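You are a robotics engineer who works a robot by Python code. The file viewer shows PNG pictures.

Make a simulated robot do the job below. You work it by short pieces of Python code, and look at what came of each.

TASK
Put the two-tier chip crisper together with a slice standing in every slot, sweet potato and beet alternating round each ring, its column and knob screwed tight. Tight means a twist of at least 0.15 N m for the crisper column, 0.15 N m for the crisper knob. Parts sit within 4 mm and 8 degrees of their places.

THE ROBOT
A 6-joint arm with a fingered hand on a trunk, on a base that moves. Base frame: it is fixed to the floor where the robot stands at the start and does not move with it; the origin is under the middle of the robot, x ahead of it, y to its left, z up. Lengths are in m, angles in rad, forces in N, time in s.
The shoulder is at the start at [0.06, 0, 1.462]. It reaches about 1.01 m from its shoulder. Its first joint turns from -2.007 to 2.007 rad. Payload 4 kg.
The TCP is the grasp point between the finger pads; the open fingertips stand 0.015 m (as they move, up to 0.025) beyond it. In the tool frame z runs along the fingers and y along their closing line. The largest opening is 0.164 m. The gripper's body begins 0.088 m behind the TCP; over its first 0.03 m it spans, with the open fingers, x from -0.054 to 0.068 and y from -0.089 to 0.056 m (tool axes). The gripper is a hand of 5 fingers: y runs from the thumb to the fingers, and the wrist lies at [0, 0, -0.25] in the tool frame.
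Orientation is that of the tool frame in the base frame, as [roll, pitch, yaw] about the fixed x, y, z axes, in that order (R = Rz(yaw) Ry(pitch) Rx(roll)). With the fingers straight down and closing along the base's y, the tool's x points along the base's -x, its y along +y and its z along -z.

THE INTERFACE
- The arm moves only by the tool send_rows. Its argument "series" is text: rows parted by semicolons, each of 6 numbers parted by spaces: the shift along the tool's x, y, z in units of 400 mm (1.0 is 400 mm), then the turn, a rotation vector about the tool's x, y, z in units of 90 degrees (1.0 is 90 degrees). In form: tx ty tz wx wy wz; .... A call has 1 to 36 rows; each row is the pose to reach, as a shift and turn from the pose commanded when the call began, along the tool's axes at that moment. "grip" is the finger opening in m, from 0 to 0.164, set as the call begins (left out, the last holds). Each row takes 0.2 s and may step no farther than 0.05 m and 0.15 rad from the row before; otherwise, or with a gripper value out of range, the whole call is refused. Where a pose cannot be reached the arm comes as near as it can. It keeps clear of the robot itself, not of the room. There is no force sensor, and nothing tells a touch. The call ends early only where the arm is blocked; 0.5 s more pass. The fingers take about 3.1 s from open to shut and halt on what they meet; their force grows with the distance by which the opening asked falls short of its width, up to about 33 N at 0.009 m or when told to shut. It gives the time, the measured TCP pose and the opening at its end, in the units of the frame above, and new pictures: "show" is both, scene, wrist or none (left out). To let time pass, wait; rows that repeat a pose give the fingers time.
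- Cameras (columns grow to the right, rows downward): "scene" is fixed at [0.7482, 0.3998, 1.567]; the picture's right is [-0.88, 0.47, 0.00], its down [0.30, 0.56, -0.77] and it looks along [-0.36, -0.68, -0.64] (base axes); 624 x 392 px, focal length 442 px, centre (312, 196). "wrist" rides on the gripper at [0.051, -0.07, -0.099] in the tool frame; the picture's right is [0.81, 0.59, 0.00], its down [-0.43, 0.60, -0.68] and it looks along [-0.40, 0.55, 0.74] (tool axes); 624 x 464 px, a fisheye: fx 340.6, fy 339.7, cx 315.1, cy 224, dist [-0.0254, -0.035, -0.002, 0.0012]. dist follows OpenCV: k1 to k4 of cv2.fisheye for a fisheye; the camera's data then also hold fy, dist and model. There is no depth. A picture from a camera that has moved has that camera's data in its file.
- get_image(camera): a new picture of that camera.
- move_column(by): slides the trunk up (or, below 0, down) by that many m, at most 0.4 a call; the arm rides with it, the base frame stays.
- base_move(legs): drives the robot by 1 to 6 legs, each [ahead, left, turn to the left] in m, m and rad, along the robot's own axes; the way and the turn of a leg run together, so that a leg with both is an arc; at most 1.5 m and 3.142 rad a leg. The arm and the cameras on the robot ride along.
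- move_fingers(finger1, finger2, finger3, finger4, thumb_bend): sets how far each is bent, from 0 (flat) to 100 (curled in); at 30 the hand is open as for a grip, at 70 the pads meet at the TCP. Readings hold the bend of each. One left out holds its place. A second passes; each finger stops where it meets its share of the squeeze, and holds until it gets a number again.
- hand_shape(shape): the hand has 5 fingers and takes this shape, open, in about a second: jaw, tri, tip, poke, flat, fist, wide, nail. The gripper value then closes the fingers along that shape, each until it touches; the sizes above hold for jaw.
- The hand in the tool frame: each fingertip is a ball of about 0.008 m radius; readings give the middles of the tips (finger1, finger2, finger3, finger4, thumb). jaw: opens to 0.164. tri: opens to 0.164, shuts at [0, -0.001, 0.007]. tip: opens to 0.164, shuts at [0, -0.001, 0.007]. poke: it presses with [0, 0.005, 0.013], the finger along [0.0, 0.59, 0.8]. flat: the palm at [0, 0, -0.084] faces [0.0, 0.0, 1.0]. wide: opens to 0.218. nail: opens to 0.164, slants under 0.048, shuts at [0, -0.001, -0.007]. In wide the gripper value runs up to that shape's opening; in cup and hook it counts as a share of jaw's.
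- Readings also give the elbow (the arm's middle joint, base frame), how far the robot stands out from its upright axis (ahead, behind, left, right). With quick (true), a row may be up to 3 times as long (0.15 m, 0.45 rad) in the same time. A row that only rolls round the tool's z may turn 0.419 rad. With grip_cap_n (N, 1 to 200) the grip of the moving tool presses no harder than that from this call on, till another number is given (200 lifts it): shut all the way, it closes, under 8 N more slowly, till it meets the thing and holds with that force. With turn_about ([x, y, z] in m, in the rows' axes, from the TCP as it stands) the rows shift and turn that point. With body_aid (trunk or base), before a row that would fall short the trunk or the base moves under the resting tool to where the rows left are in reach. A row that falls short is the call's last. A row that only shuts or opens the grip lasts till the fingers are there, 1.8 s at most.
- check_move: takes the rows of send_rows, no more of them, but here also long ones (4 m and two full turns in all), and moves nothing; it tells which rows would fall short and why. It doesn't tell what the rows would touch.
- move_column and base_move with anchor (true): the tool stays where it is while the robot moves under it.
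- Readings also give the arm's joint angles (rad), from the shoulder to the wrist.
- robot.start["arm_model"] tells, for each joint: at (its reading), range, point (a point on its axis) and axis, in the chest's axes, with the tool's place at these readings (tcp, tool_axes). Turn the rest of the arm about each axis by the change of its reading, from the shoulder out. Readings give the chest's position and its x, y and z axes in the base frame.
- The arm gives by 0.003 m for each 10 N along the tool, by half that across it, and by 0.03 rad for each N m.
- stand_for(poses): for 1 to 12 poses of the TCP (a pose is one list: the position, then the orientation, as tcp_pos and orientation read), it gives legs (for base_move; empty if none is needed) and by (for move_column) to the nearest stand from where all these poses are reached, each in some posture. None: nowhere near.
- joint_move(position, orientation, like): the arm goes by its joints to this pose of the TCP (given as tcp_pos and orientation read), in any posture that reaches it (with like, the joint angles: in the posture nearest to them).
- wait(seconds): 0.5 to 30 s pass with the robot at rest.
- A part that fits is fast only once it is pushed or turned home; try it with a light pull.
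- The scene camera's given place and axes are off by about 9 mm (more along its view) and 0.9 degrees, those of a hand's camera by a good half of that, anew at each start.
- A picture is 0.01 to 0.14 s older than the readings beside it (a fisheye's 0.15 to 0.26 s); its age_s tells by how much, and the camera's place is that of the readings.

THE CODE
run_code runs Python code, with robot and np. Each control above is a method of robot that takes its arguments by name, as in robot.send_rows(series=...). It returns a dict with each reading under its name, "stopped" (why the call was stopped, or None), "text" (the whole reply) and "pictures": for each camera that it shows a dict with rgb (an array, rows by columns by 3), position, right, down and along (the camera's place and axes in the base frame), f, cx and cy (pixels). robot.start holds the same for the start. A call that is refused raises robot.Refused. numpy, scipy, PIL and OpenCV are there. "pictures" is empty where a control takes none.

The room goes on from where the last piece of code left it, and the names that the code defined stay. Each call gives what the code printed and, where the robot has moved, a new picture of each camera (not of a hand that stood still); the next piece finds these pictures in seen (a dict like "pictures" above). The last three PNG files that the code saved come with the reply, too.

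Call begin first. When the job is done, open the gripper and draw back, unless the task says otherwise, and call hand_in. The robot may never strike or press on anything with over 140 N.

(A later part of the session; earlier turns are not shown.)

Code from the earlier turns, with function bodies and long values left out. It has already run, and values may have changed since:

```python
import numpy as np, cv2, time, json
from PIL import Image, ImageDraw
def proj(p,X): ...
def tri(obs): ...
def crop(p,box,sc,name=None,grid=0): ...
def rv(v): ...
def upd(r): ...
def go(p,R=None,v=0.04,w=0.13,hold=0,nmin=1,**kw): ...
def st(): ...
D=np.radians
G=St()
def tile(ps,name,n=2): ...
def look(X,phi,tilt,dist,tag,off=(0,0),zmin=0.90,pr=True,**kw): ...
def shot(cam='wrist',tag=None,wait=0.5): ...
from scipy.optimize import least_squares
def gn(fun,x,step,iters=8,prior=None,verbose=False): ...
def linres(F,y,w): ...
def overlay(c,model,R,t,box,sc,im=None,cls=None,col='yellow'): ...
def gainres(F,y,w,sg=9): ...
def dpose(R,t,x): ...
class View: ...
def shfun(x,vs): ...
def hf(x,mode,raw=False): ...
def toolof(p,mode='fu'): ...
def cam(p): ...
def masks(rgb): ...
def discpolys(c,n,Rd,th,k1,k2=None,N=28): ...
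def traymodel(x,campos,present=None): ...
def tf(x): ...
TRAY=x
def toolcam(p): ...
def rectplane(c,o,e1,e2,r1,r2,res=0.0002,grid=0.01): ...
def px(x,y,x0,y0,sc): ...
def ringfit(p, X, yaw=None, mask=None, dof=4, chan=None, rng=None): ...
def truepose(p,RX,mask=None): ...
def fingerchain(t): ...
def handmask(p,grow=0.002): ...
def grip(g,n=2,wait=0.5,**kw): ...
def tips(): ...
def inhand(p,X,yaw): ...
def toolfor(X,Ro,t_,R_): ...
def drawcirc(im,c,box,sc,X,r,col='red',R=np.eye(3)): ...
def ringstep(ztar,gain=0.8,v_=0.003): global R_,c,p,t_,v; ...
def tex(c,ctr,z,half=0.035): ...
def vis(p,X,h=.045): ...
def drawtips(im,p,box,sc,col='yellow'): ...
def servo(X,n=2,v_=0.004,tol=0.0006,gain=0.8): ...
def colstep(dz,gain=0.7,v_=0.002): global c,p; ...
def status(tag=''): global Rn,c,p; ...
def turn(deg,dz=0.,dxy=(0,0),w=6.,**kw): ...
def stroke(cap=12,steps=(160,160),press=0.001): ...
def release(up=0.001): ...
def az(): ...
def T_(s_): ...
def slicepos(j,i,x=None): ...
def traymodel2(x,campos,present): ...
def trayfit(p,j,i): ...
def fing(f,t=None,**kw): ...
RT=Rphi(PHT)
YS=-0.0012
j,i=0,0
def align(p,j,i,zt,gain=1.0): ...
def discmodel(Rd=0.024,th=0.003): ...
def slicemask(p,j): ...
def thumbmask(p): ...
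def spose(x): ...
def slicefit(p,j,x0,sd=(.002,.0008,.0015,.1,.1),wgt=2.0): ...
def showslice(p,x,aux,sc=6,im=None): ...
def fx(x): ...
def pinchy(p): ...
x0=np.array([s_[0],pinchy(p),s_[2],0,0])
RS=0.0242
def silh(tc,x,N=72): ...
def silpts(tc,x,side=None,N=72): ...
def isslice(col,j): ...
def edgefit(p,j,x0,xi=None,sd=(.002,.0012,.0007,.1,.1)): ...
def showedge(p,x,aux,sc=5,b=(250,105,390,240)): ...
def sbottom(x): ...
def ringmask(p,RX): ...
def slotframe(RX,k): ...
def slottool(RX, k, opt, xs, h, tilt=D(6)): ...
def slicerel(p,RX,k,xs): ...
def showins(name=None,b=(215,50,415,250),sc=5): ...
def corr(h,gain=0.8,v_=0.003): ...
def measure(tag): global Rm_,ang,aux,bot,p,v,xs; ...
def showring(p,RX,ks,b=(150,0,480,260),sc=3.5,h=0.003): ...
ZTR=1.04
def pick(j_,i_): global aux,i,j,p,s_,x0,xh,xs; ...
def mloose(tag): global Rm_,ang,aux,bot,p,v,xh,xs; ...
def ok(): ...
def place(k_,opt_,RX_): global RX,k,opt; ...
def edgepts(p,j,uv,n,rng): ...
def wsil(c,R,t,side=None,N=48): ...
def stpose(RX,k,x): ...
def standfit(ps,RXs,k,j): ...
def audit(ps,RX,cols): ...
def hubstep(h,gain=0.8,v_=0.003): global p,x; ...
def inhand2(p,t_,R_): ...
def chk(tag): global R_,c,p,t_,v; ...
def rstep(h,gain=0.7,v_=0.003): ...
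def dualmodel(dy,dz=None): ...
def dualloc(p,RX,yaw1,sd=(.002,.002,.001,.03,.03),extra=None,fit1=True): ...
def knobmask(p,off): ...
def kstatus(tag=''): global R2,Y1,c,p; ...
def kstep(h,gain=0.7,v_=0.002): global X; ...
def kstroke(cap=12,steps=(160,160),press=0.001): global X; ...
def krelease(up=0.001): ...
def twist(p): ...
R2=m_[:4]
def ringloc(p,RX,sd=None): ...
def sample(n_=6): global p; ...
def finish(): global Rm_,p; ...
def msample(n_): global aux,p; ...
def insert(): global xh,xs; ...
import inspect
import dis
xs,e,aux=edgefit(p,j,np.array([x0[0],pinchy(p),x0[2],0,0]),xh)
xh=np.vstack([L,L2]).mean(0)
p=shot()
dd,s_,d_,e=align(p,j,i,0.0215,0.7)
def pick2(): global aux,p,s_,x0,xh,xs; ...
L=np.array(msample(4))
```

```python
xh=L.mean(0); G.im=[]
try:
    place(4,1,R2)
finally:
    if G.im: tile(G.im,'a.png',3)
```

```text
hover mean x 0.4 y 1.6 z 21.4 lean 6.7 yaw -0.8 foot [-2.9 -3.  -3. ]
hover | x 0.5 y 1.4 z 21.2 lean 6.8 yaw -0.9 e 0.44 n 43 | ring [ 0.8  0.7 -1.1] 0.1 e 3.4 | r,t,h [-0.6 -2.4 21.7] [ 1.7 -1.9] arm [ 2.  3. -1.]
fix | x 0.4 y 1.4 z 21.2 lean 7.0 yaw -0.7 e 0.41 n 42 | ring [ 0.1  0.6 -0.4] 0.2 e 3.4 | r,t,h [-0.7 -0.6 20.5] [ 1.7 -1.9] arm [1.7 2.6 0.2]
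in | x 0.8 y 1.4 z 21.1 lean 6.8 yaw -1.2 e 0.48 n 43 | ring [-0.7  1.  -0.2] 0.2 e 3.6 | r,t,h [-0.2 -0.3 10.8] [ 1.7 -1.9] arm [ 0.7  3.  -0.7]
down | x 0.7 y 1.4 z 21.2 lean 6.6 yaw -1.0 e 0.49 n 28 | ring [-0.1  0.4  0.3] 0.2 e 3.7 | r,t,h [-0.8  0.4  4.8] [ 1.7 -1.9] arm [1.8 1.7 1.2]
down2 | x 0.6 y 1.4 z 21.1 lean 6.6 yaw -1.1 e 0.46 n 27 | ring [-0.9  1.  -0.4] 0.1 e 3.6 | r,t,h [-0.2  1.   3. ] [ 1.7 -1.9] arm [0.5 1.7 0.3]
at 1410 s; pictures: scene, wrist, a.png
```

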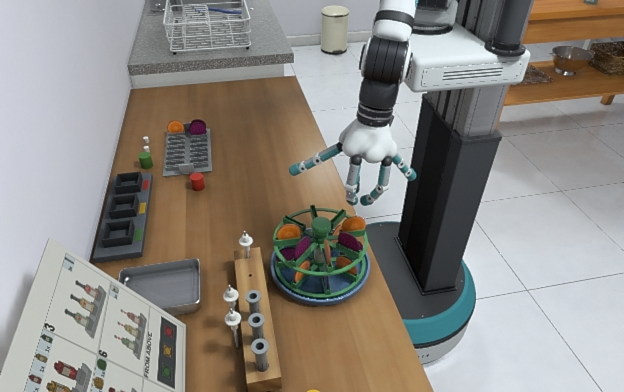

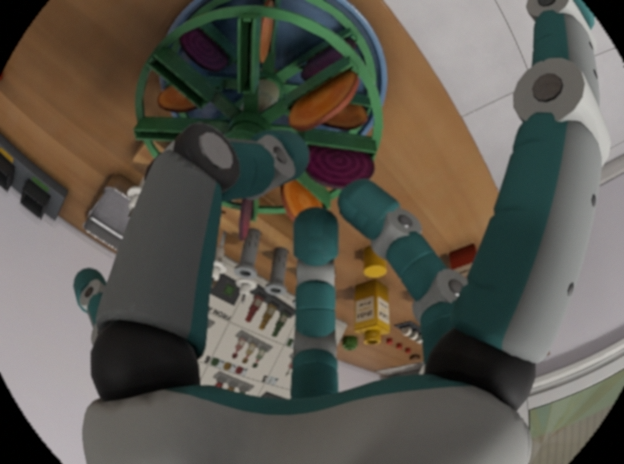

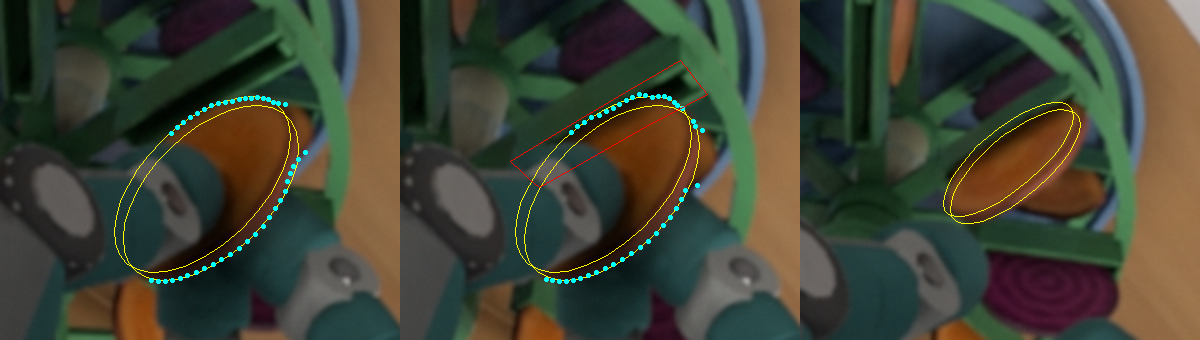

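```python
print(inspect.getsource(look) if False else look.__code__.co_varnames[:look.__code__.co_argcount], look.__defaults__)
go([G.cp[0],G.cp[1],1.07],v=0.025); upd(robot.hand_shape(shape='wide'))
ps=[look(R2[:3]+[0,0,.02],D(f),0,0.24,'au%d'%n,off=(0,-0.2),zmin=1.02,v=0.02) for n,f in enumerate((150,80,10,-60))]
RXs=[ringloc(p,R2)[0] for p in ps]; print((np.array(RXs)-R2)*[1000,1000,1000,57.3])
def audit2(ps,RXs,ks,cols):
    xs_={}
    for k in ks:
        x,n,e=standfit(ps,RXs,k,cols[k]); xs_[k]=x; print(k,'beet  ' if cols[k]==0 else 'potato','r %.1f t %.1f z %.1f lean %.1f  n %d e %.2f'%(x[0]*1e3,x[1]*1e3,x[2]*1e3,np.degrees(x[3]),n,e))
    ims=[]
    for p,R_ in zip(ps,RXs):
        c=cam(p); u=proj(c,R_[:3]+[0,0,.02])[0].astype(int); b=(u[0]-150,u[1]-135,u[0]+150,u[1]+115); im=crop(c,b,2.4); d=ImageDraw.Draw(im)
        for k in ks:
            uv,n,side,up=wsil(c,*stpose(R_,k,xs_[k]))
            for q in (uv[up]-b[:2]+.5)*2.4: d.point(tuple(q),fill='yellow')
        ims.append(im)
    return ims,xs_
ims,xs_=audit2(ps,RXs,range(5),[1,0]*4); tile(ims,'a.png',2)
```

```text
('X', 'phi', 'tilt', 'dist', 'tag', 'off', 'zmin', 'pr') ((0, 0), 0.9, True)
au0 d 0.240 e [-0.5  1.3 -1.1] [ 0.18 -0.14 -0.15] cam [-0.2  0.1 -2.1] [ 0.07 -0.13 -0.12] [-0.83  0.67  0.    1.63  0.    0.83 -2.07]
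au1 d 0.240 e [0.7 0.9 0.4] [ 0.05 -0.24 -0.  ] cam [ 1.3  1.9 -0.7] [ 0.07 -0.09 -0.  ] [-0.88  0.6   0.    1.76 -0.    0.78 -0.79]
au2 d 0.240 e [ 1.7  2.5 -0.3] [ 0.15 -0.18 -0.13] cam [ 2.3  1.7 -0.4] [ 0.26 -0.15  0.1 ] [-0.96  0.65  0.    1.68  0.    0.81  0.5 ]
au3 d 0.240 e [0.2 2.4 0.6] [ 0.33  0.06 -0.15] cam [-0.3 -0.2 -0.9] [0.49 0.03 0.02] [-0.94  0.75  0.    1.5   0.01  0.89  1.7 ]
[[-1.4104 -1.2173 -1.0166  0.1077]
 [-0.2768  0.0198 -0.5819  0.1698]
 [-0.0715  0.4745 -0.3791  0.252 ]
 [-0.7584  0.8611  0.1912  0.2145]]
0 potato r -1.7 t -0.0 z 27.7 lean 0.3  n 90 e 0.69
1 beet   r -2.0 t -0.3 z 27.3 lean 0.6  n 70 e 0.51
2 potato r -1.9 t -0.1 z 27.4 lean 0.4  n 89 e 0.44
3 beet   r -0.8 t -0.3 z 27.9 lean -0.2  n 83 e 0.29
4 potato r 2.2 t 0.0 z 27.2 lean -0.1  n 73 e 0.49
at 1424 s; pictures: scene, wrist, a.png
```

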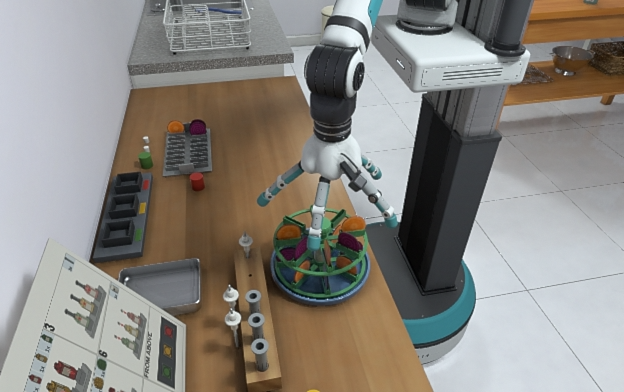

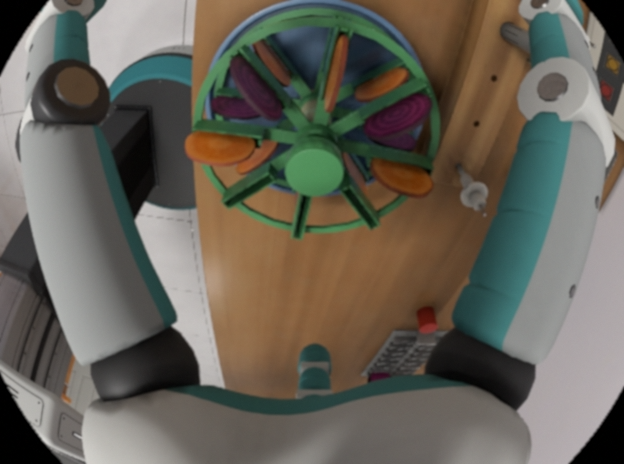

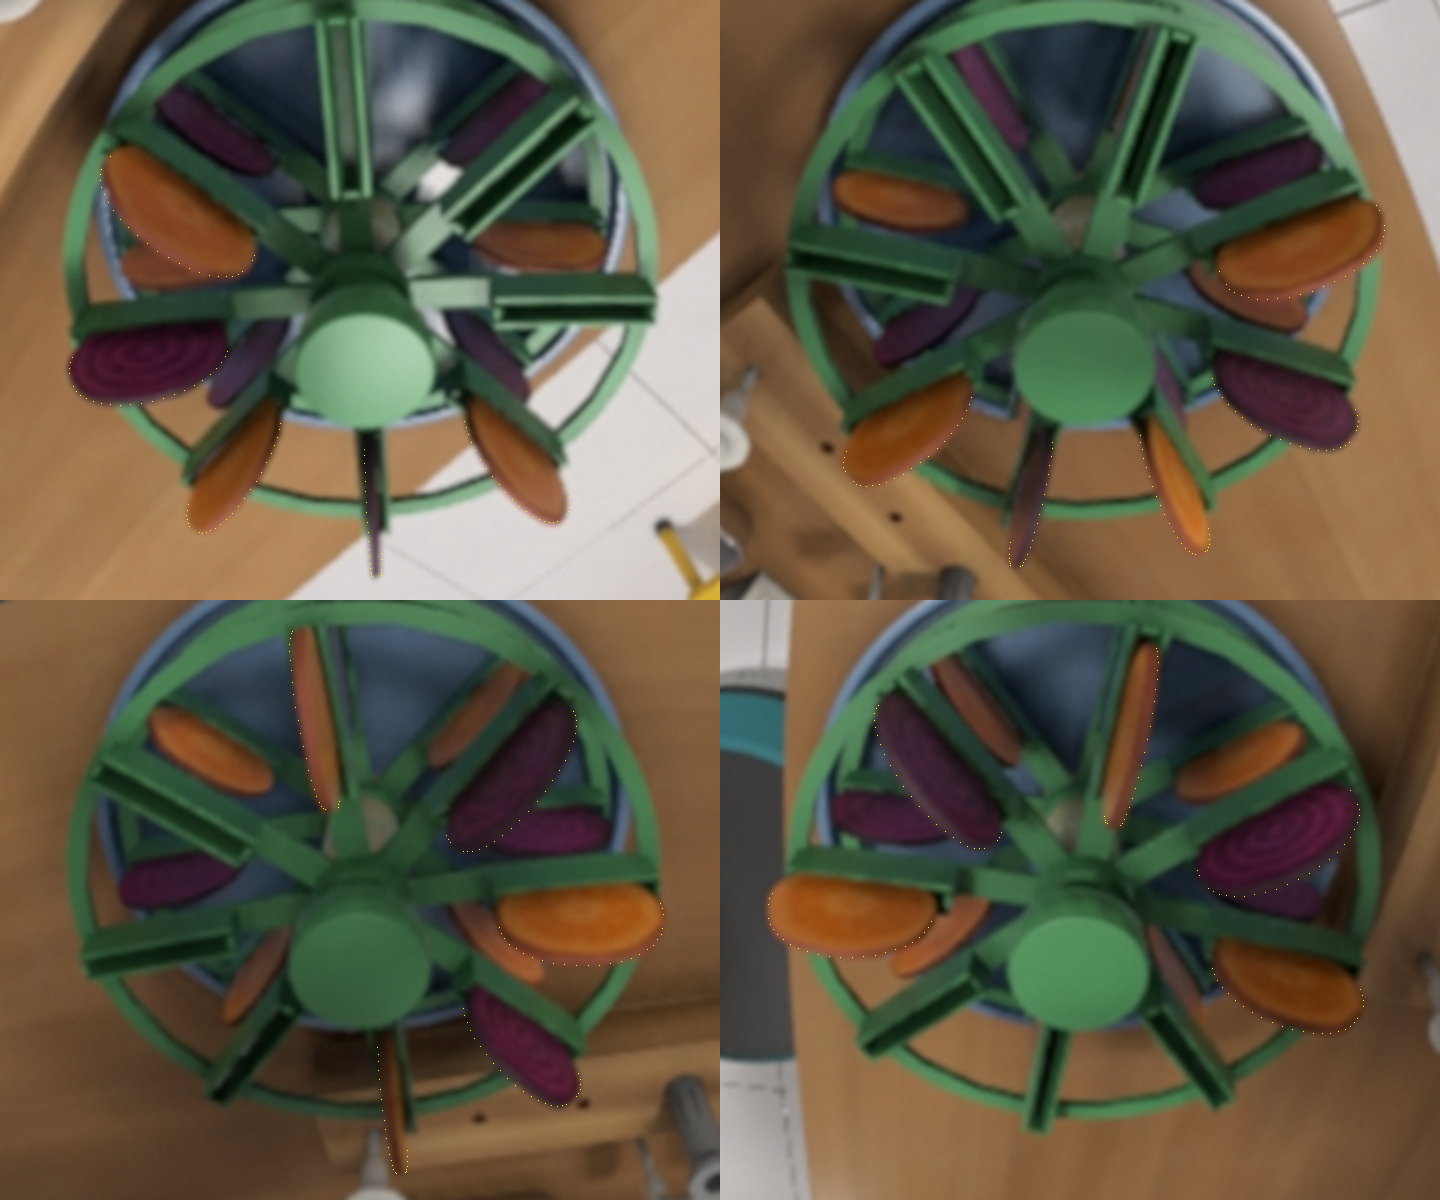

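```python
print(G.cp)
go([0.47,-0.36,max(G.cp[2],1.08)],RT,v=0.04,w=0.13)
upd(robot.hand_shape(shape='tip')); grip(0.014); print(tips()); fing(67.5,65,finger1=0,finger4=0); print(np.array(G.r['fingertips'])*1000, G.r['bend'])
```

```text
[ 0.436  -0.1242  1.0498]
gap 0.0151 tips [[111.2, -35.9, -9.6], [9.2, 12.2, 6.4], [-9.2, 12.6, 5.8], [-112.7, -37.0, -10.4], [0.0, -15.0, 5.7]]
None
[[ 115.9  -38.1  -13.9]
 [   8.7   12.1    6.2]
 [  -7.2   12.1    5. ]
 [-118.3  -39.   -16.6]
 [   0.4  -18.2    5.7]] [0.0, 67.0, 67.0, 0.0, 65.0]
at 1432 s; pictures: scene, wrist
```

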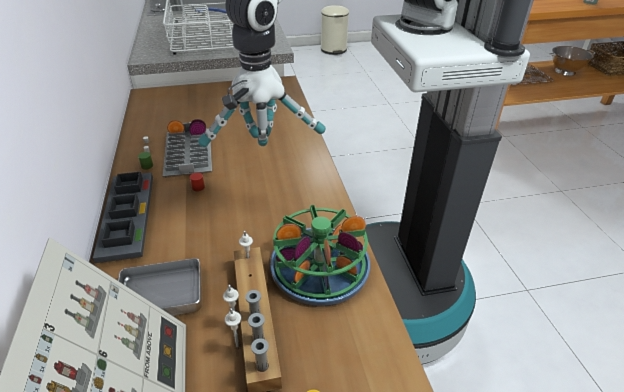

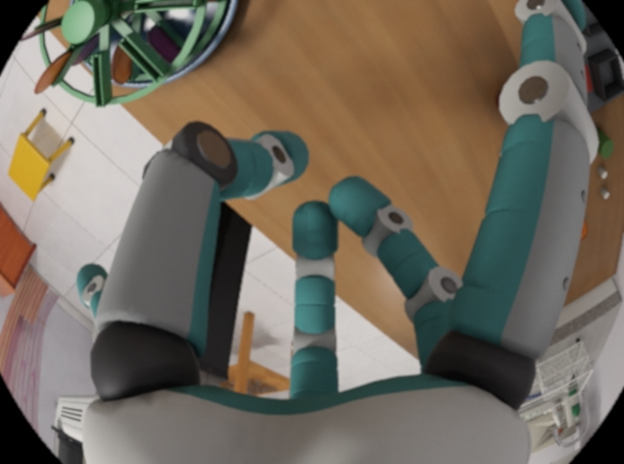

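```python
go([G.cp[0],G.cp[1],1.045],v=0.025)
pick(0,6); tile(G.im,'a.png',3)
L=np.array(msample(4)); print([(round(sbottom(q)[1]*1e3,1),fx(q)) for q in L])
```

```text
tray [-0.8 -0.4] e 0.085 slice in tool [-0.7  0.5 43. ]
tray [-1.6 -0.2] e 0.088 slice in tool [ 0.9 -0.6 40. ]
tray [-0.8  0.2] e 0.075 slice in tool [-0.3 -0.8 20.8]
tray [-0.9  0. ] e 0.069 slice in tool [-0.4 -0.8 20.8]
in hand x -0.4 y -0.0 z 20.8 lean 0.0 yaw 0.0 -> x -0.9 y 0.4 z 20.4 lean 5.6 yaw -0.6 e 0.40 n 48 tips [[6.0, 7.3, 8.0], [-5.4, 8.2, 8.3], [-0.3, -7.8, 5.9]] [-17. -18.]
[(np.float64(-3.9), 'x -0.9 y 0.1 z 20.4 lean 6.1 yaw -0.8'), (np.float64(-2.6), 'x -0.8 y 0.5 z 20.4 lean 4.7 yaw -0.7'), (np.float64(-4.6), 'x -0.9 y 0.4 z 20.3 lean 7.7 yaw -0.8'), (np.float64(-3.2), 'x -0.9 y -0.4 z 20.3 lean 4.3 yaw -0.7')]
at 1458 s; pictures: scene, wrist, a.png
```

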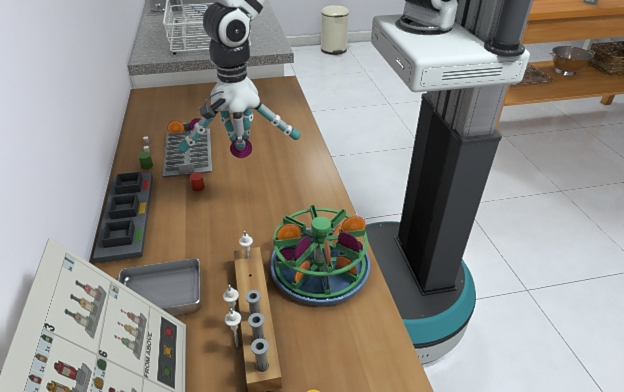

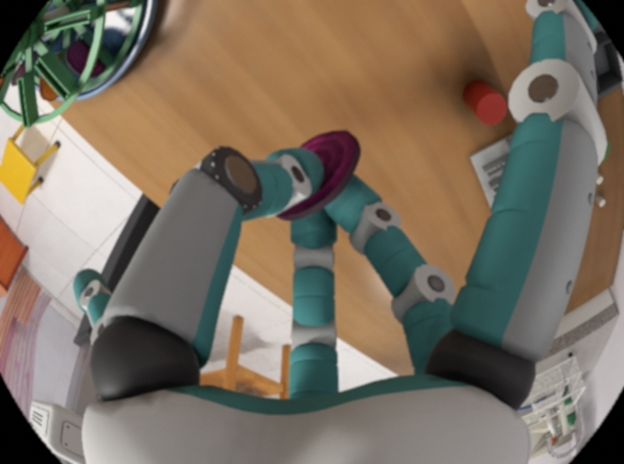

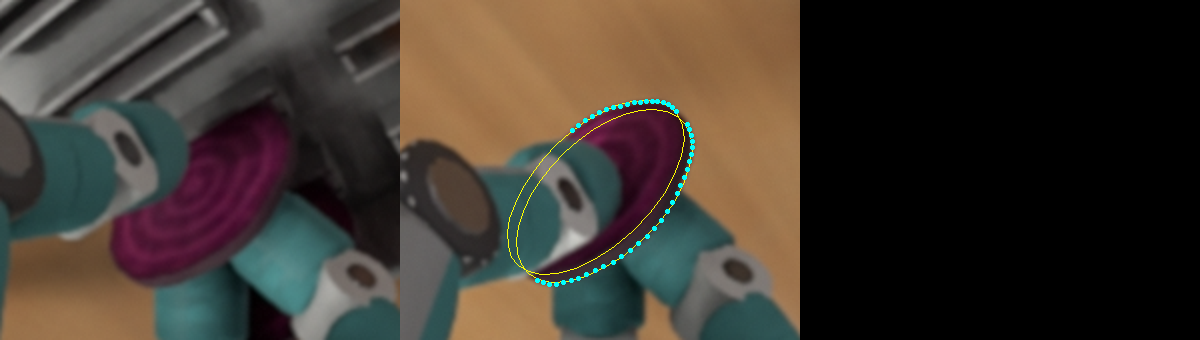

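```python
xh=L.mean(0); G.im=[]
try:
    place(5,1,R2)
finally:
    if G.im: tile(G.im,'a.png',3)
```

```text
hover mean x -0.5 y 0.5 z 20.6 lean 6.3 yaw -1.3 foot [-5.  -4.  -1.7 -5.7 -2.2 -5.  -3.1 -2.8 -3.4]
hover | x -0.2 y 0.2 z 20.0 lean 7.1 yaw -1.4 e 1.11 n 41 | ring [-0.   0.4  0.5] 0.1 e 4.1 | r,t,h [-1.6 -0.6 21.7] [0.9 0.3] arm [1.4 1.9 0.9]
fix | x 0.1 y 0.3 z 19.1 lean 6.7 yaw -1.9 e 0.58 n 34 | ring [ 0.2  0.1 -0.3] 0.1 e 4.4 | r,t,h [ 0.1 -1.1 20.1] [0.8 0.4] arm [0.7 2.1 0.2]
fix | x -0.9 y 0.6 z 20.7 lean 6.0 yaw -0.6 e 0.57 n 30 | ring [-0.4  0.8 -0.4] 0.2 e 3.9 | r,t,h [ 0.3 -0.1 20.3] [0.8 0.3] arm [0.1 2.3 0.4]
in | x -0.6 y 0.3 z 20.4 lean 6.6 yaw -1.5 e 0.48 n 41 | ring [-0.3  0.  -0.8] 0.2 e 4.2 | r,t,h [-0.2  0.1 12.4] [0.8 0.4] arm [0.5 1.7 0.4]
down | x -0.6 y 0.5 z 20.0 lean 6.3 yaw -1.2 e 0.34 n 28 | ring [-1.5  0.6  0.3] 0.2 e 3.9 | r,t,h [-0.1  0.3  3.5] [0.8 0.3] arm [-0.6  2.   1.5]
at 1488 s; pictures: scene, wrist, a.png
```

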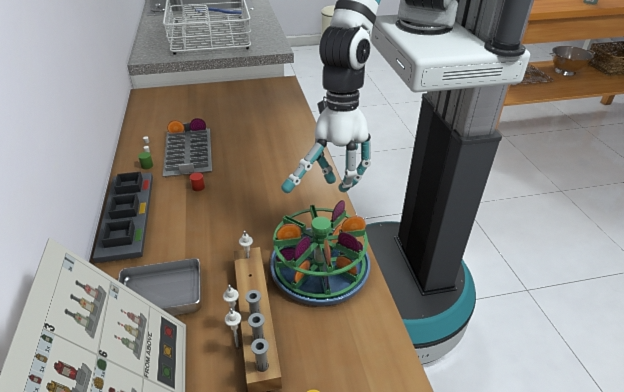

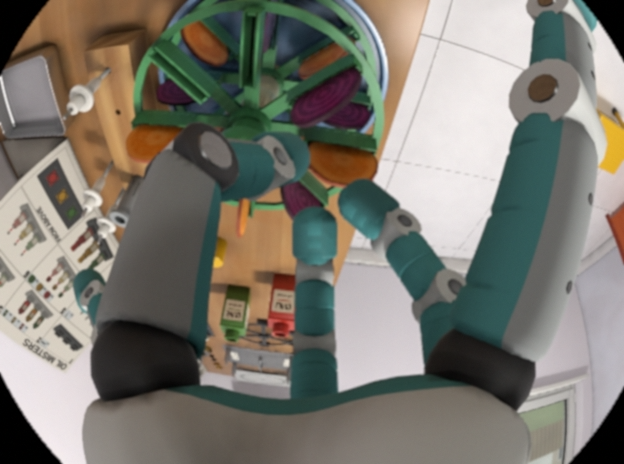

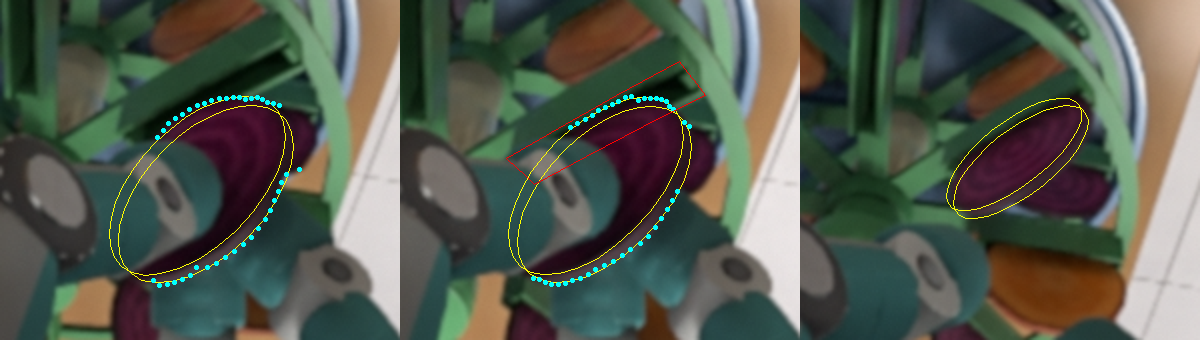

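```python
pick(1,7); tile(G.im,'a.png',3)
L=np.array(msample(4)); print([(round(sbottom(q)[1]*1e3,1),fx(q)) for q in L])
```

```text
tray [-2.  -3.5] e 0.079 slice in tool [-0.6  4.3 42.7]
Traceback (most recent call last):
  File "code121", line 1, in <module>
    pick(1,7); tile(G.im,'a.png',3)
    ~~~~^^^^^
AssertionError: tray not as expected
at 1500 s; pictures: scene, wrist
```

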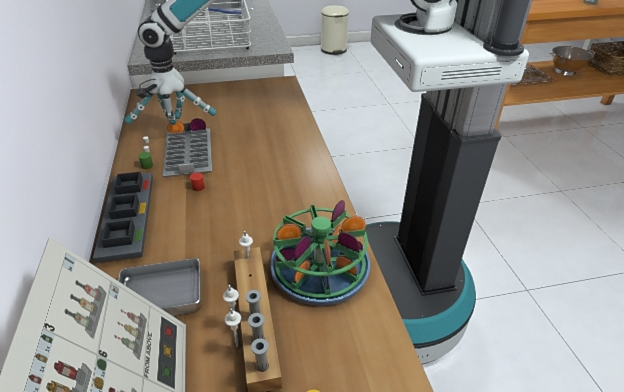

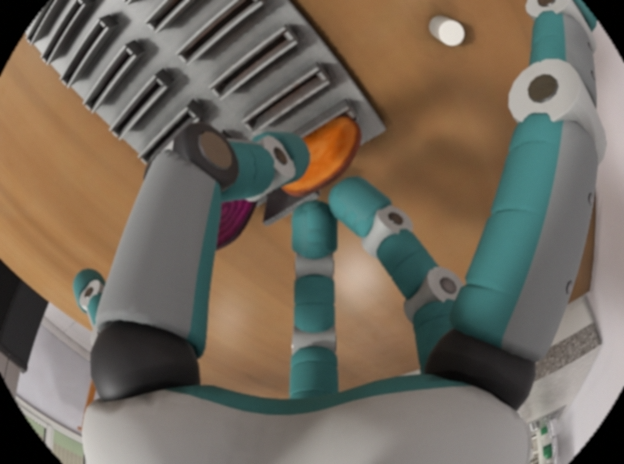

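```python
import subprocess
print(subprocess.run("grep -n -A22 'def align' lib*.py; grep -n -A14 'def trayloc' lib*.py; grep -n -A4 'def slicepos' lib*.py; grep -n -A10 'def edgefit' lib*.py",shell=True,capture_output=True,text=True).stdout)
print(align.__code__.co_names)
print((cam(p)['P']-G.cp)*1000, G.r['joint angles'])
```

```text
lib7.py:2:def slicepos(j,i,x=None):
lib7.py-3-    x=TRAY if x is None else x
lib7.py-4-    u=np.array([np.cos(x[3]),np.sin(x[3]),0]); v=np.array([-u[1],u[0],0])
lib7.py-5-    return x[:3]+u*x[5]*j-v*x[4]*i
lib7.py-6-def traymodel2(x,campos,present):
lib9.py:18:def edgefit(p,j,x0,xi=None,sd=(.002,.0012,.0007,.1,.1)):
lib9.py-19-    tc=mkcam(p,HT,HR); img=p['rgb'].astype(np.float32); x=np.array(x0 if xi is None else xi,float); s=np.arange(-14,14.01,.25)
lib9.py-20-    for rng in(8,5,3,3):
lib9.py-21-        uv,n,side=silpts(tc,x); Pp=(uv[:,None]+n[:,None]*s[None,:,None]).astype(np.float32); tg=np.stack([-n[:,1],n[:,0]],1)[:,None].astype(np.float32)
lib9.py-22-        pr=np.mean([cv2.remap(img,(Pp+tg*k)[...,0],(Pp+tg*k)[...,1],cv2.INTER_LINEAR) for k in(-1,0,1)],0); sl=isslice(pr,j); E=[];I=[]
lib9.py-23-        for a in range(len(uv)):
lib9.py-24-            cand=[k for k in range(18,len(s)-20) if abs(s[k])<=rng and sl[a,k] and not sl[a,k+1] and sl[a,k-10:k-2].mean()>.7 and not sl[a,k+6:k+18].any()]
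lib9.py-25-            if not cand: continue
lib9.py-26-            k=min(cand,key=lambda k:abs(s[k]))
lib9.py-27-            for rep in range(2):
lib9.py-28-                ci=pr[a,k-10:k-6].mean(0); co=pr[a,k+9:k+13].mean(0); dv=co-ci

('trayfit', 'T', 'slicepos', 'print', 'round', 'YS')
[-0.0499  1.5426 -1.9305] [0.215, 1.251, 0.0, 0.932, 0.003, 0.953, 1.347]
at 1500 s; pictures: none, as the robot has not moved
```

```python
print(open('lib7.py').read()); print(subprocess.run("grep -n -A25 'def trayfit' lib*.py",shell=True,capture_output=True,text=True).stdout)
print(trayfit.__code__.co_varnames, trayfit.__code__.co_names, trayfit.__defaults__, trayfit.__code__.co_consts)
dis.dis(align)
print(TRAY)
c=cam(p); b=(130,10,430,260); im=crop(c,b,4); d=ImageDraw.Draw(im)
for jj in (0,1):
    for ii in range(3,8):
        for off,col in (([0,0,0],'yellow'),([-.002,-.0035,0],'cyan')):
            u=np.array([np.cos(TRAY[3]),np.sin(TRAY[3]),0]); o=slicepos(jj,ii)+off
            if ii==7:
                an=np.linspace(0,2*np.pi,60); P=o+np.outer(np.cos(an),u)*RS+np.outer(np.sin(an),[0,0,1])*RS
            else: P=o+np.outer(np.linspace(-1,1,5),u)*RS+[0,0,-0.0107]
            uv=(proj(c,P)-b[:2]+.5)*4; d.line([tuple(q) for q in uv],fill=col)
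im.save('a.png')
```

```text
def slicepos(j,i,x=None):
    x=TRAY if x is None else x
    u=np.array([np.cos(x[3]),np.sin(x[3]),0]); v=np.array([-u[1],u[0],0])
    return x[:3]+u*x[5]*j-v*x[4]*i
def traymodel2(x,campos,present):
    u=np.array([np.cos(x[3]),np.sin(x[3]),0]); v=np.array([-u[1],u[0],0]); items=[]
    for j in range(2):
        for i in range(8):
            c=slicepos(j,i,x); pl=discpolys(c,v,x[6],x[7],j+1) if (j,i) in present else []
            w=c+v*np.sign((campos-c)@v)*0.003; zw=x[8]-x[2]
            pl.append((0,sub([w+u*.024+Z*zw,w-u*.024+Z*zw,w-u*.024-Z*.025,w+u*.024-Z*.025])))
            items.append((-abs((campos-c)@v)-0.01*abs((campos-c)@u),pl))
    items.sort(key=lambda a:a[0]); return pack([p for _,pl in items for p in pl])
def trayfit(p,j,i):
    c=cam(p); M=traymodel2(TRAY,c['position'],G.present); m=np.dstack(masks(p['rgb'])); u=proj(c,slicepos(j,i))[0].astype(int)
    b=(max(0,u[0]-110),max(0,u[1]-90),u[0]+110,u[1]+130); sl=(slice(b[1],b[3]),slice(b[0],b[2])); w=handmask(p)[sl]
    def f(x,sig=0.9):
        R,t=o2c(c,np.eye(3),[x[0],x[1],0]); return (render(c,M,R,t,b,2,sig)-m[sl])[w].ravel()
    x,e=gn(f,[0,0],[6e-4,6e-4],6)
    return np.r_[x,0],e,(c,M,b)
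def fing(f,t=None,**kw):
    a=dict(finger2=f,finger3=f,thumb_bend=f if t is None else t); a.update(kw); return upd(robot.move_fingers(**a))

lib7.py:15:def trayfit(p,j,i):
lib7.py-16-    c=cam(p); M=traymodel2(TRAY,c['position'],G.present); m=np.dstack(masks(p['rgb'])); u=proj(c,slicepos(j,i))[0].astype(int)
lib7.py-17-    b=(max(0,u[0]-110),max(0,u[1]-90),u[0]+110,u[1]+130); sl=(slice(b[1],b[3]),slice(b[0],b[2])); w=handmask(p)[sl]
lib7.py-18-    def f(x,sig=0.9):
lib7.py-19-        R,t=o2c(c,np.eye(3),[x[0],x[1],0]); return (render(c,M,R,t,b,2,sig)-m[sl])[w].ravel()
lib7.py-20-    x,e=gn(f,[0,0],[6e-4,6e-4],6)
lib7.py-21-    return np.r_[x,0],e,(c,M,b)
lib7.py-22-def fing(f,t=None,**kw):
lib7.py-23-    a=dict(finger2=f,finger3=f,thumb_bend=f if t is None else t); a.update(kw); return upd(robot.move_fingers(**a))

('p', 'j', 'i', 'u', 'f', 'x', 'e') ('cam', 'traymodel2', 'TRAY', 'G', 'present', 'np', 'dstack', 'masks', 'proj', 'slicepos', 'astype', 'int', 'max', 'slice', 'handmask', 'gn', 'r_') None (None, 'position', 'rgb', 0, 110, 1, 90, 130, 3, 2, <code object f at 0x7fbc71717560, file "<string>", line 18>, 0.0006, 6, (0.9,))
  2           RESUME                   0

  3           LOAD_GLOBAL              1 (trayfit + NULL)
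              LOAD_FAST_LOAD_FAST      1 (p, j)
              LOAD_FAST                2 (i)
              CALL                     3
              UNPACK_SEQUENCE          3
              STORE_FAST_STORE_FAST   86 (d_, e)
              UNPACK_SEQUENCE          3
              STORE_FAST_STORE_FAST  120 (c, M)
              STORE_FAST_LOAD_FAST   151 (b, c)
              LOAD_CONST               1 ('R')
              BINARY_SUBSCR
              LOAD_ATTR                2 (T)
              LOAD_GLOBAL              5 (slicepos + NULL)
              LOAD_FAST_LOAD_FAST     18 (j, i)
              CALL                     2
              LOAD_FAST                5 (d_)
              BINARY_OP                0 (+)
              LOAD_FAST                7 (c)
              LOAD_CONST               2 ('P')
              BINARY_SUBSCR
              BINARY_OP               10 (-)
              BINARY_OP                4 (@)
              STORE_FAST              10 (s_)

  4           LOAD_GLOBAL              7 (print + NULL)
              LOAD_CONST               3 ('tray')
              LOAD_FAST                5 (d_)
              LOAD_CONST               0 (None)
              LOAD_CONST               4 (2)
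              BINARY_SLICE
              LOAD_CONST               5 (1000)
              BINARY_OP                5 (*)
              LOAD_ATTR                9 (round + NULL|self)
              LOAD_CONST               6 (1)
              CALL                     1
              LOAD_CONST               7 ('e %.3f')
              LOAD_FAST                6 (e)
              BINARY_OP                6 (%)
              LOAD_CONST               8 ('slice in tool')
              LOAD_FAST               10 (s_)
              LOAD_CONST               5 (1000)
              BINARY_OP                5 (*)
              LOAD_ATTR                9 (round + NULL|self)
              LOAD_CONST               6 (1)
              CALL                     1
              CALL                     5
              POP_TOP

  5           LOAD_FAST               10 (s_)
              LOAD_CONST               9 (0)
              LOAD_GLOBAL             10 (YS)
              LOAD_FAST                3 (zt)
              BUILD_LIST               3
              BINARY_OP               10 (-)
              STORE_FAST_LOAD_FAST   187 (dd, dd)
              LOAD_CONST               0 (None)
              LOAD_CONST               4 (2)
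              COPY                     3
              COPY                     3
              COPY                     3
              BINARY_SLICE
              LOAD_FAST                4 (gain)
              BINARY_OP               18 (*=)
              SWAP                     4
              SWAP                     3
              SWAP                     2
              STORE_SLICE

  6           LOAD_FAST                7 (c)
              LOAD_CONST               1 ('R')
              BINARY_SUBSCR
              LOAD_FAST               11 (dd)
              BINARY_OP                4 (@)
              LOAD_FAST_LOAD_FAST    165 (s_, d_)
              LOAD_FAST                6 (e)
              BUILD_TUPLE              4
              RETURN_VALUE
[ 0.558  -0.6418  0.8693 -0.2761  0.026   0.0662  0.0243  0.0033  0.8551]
at 1500 s; pictures: a.png
```

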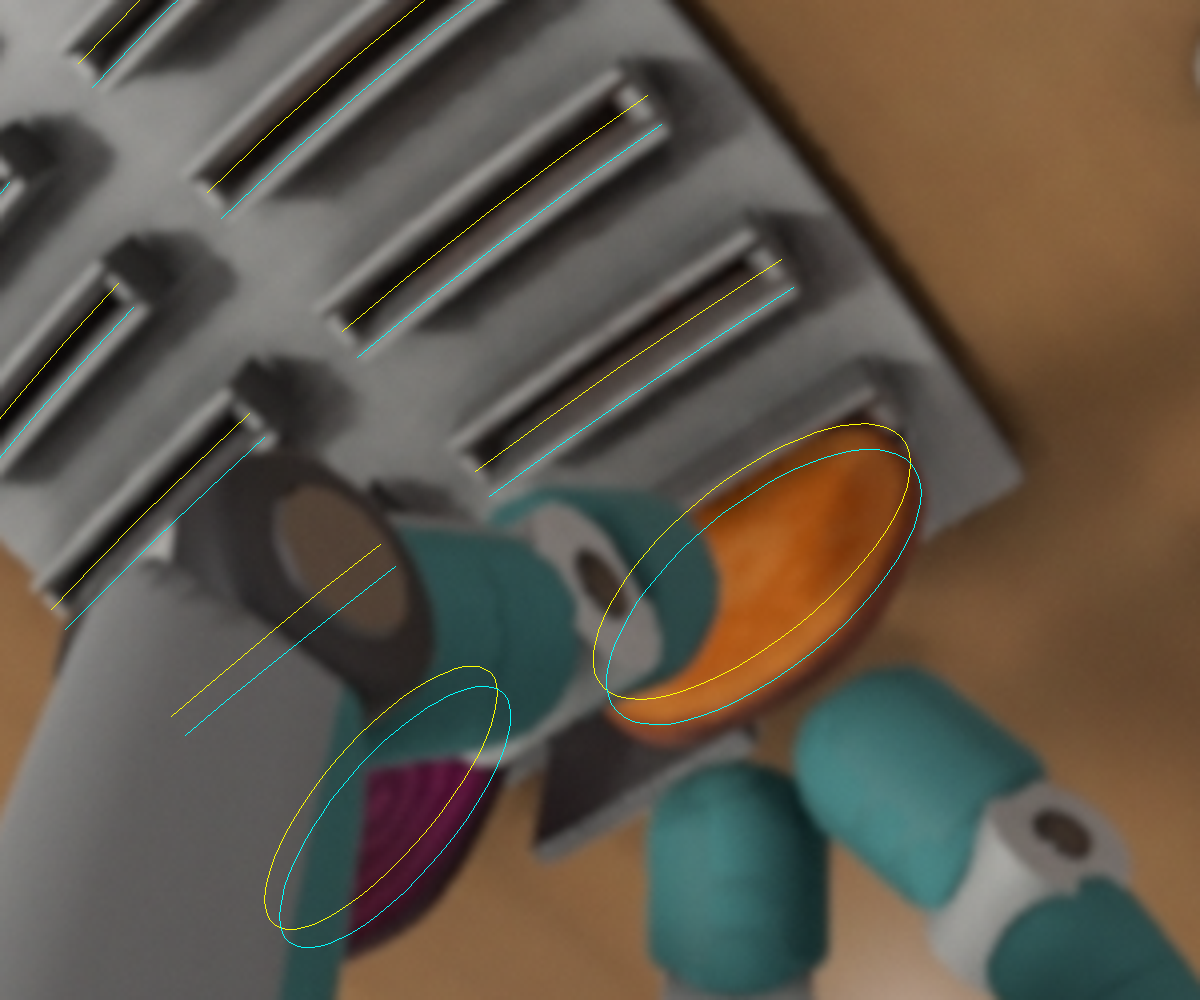

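```python
p0=p; P0=G.cp.copy()
go(G.cp+[0,0,0.03],v=0.01); p1=shot()
go(G.cp+[0,0,0.03],v=0.02)
u=np.array([np.cos(TRAY[3]),np.sin(TRAY[3]),0]); vv=np.array([-u[1],u[0],0])
go(G.cp-u*0.06,v=0.02); p2=shot()
R_=rv([0,0,D(-35)])@RT
go(G.cp+u*0.04+[0,0,0.0],R_,v=0.02,w=0.12); p3=shot()
print(G.r['joint angles'])
tile([crop(q,(130,10,430,260),2.4) for q in (p0,p1,p2,p3)],'a.png',2)
```

```text
[0.22, 1.07, 0.0, 1.121, 0.0, 0.949, 1.953]
at 1507 s; pictures: scene, wrist, a.png
```

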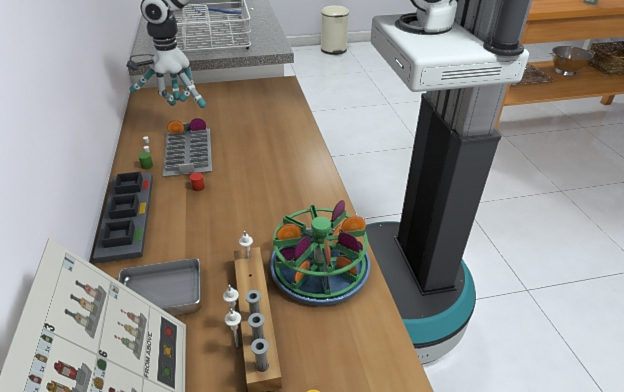

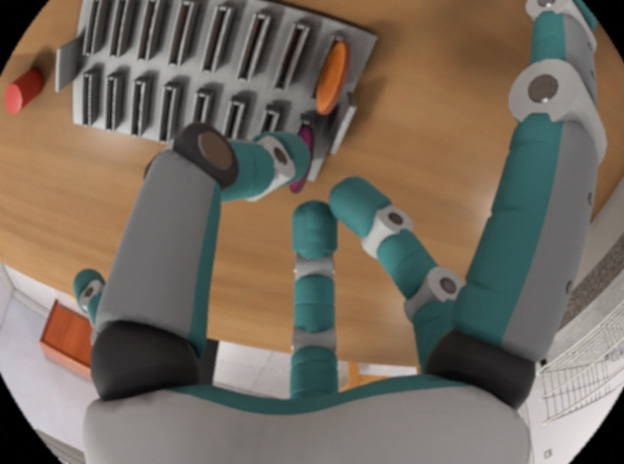

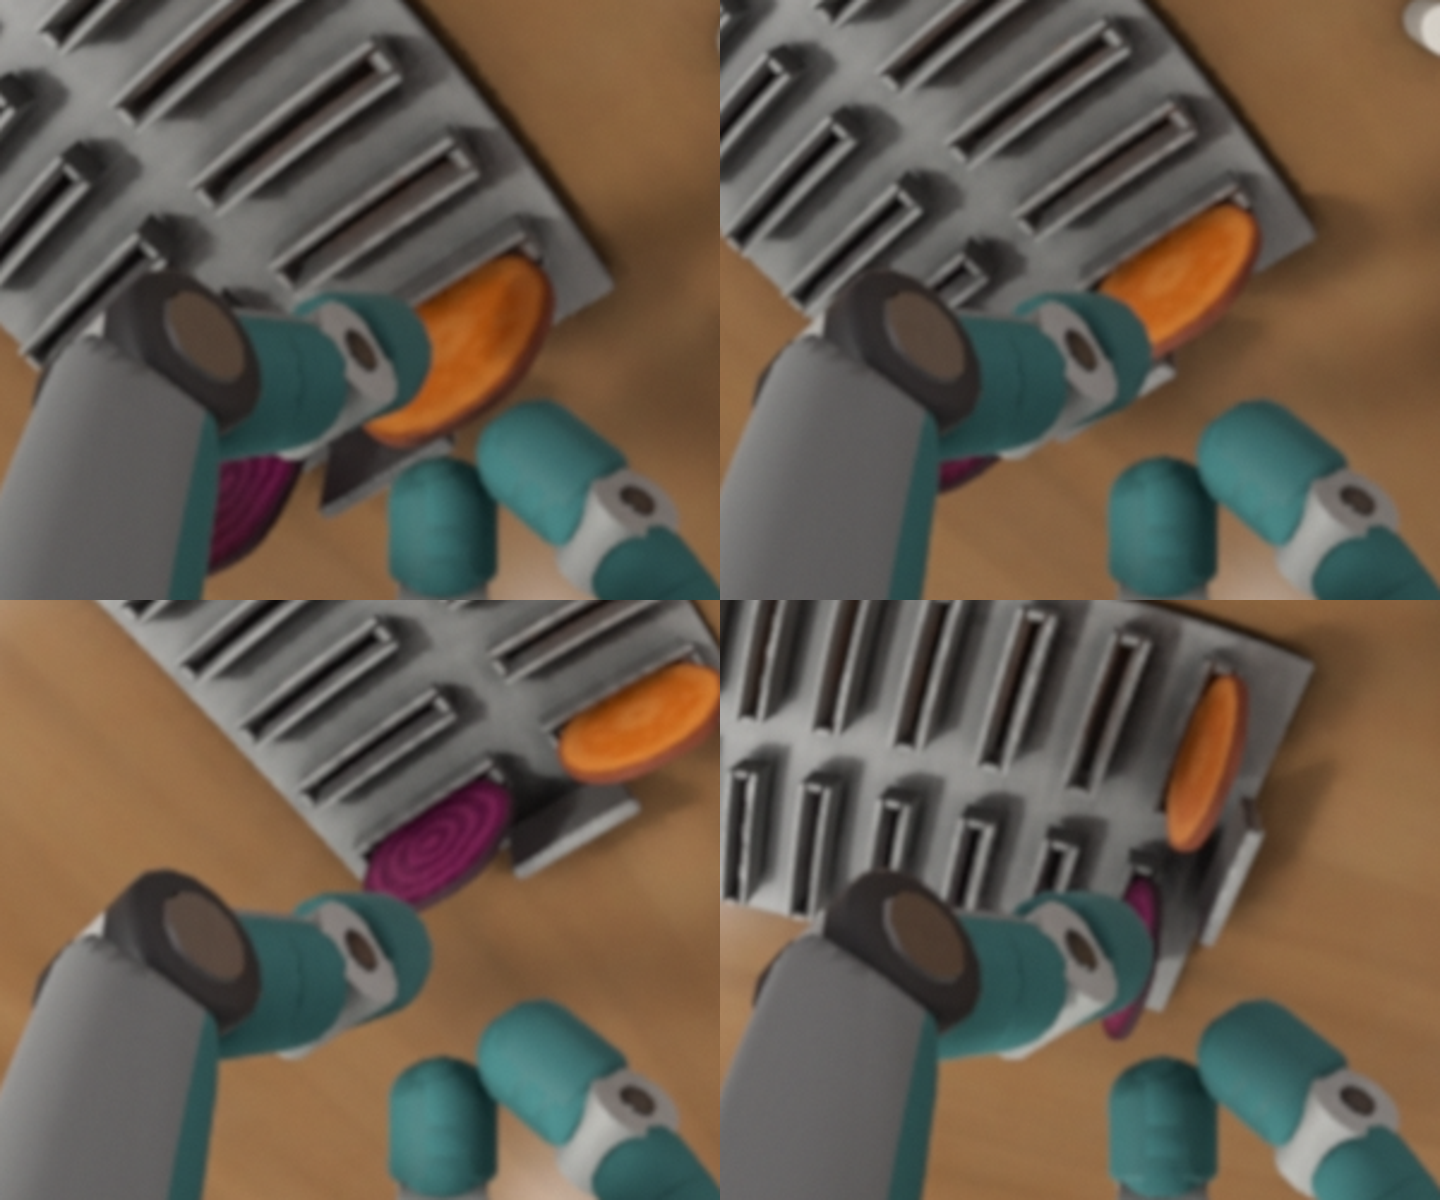

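```python
FT=np.stack([u,vv,[0,0,1]],1)
def tpose(j,i,x): return FT@rv([0,0,x[4]])@rv([x[3],0,0]),slicepos(j,i)+FT@x[:3]
def leanfit(ps,j,i,xi=None):
    x=np.array([0,-.003,0,0.12,0]) if xi is None else np.array(xi); x0_=x.copy()
    for rng in(8,5,3,2.5):
        ob=[]
        for p in ps:
            c=cam(p); uv,n,side,up=wsil(c,*tpose(j,i,x)); ui=uv.round().astype(int); good=up&(ui[:,1]>3)&(ui[:,1]<460)&(ui[:,0]>3)&(ui[:,0]<620); hm=handmask(p); good[good]=hm[ui[good,1],ui[good,0]]
            E,I=edgepts(p,j,uv,n,rng); m=good[I]; ob.append((c,side,E[m],I[m],n))
        def f(x): return np.hstack([((wsil(c,*tpose(j,i,x),side)[0][I]-E)*n[I]).sum(1) for c,side,E,I,n in ob]+[(x-x0_)/[.005,.005,.002,.2,.05]])
        o=least_squares(f,x,x_scale=[.001,.001,.001,.03,.03],loss='soft_l1',f_scale=.7); x=o.x
    return x,[len(q[3]) for q in ob],np.median(np.abs(o.fun[:-5]))
LF={}
for jj in (1,0):
    x,n,e=leanfit([p0,p1,p2,p3],jj,7); LF[jj]=x; print(jj,(x[:3]*1000).round(1),np.degrees(x[3:]).round(1),n,e)
ims=[]
for q in (p0,p1,p2,p3):
    b=(130,10,430,260); im=crop(q,b,2.4); d=ImageDraw.Draw(im); c=cam(q)
    for jj in (0,1):
        uv,n,side,up=wsil(c,*tpose(jj,7,LF[jj]))
        for w in (uv[up]-b[:2]+.5)*2.4: d.ellipse([w[0]-1,w[1]-1,w[0]+1,w[1]+1],fill='cyan')
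    ims.append(im)
tile(ims,'a.png',2)
f=lambda x,y:(130+x/2.4-.5,10+y/2.4-.5)
for obs in ([(cam(p0),f(325,512)),(cam(p2),f(520,274)),(cam(p3),f(487,343))],[(cam(p0),f(450,450)),(cam(p2),f(637,206)),(cam(p3),f(538,232))]):
    X,r_=tri(obs); print(X,FT.T@(X-slicepos(1,7))*1000,FT.T@(X-slicepos(0,7))*1000,r_)
```

```text
1 [-1.4 -2.3  3. ] [6.  0.3] [11, 14, 25, 25] 0.36194725931541516
0 [ 0.2 -2.1  1.5] [ 9.5 -0.2] [2, 0, 14, 7] 0.20357479508639353
[ 0.5148 -0.8419  0.8717] [-53.1985 -22.3066   2.3729] [ 12.9749 -22.3066   2.3729] [[-0.6, 0.8], [-0.4, -0.2], [0.5, -0.8]]
[ 0.5516 -0.8519  0.8746] [-15.0937 -21.8391   5.2696] [ 51.0797 -21.8391   5.2696] [[-0.2, -1.0], [0.7, 0.4], [-0.2, 0.6]]
at 1507 s; pictures: a.png
```

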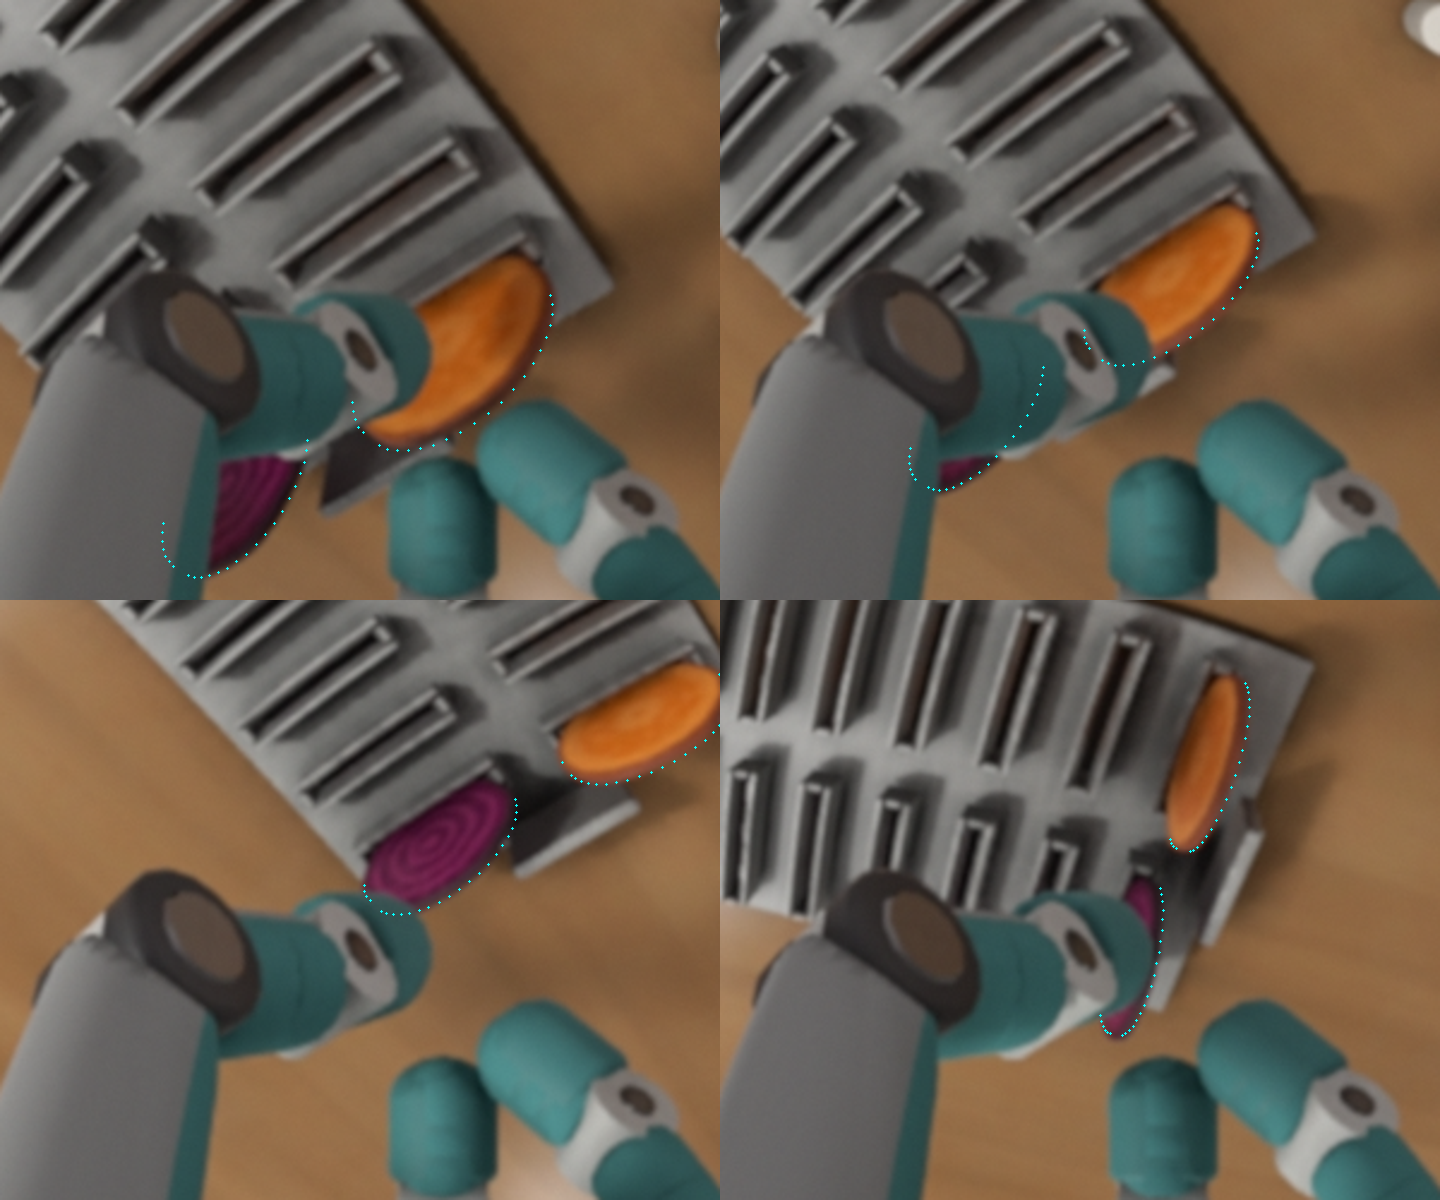

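```python
YS0=YS
def pickL(j_,i_):
    global j,i,p,s_,YS
    j,i=j_,i_; YS=0.0006
    tgt=slicepos(j,i)-RT@[0,-0.003,0]
    go([tgt[0],tgt[1],G.cp[2]],RT,v=0.04,w=0.13)
    fing(66,65,finger1=0,finger4=0)
    go([tgt[0],tgt[1],0.94],v=0.025); go([tgt[0],tgt[1],0.915],v=0.006)
    for n in range(3):
        p=shot(); dd,s_,d_,e=align(p,j,i,0.041,0.9)
        assert e<0.2 and np.linalg.norm(d_)<0.006,'tray not as expected'
        if n and abs(s_[0])<0.0012 and abs(s_[1]-YS)<0.0008: break
        go(G.cp+dd,v=0.003)
    else: p=shot(); dd,s_,d_,e=align(p,j,i,0.041,0.9)
    go(G.cp+cam(p)['R']@np.array([s_[0]*.4,(s_[1]-YS)*.5,s_[2]-0.0217]),v=0.003)
    p=shot(); dd,s_,d_,e=align(p,j,i,0.0215,0.7); G.im=[crop(p,(215,80,415,250),2)]
    c=cam(p); print('slot in tool',(c['R'].T@(slicepos(j,i)-c['P'])*1000).round(1),(p['tips'][[1,2,4]]*1000).round(1).tolist())
pickL(1,7); crop(p,(180,60,430,280),4,'a.png')
```

```text
tray [-0.8 -3.3] e 0.083 slice in tool [ 0.7  2.5 42.7]
tray [-1.7 -2.7] e 0.082 slice in tool [-0.7  0.8 41.8]
tray [-0.5 -0.1] e 0.069 slice in tool [ 0.7 -2.  20.5]
slot in tool [ 1.2 -2.2 20.5] [[8.3, 13.1, 7.4], [-9.3, 12.8, 6.9], [0.1, -17.4, 6.0]]
at 1515 s; pictures: scene, wrist, a.png
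```

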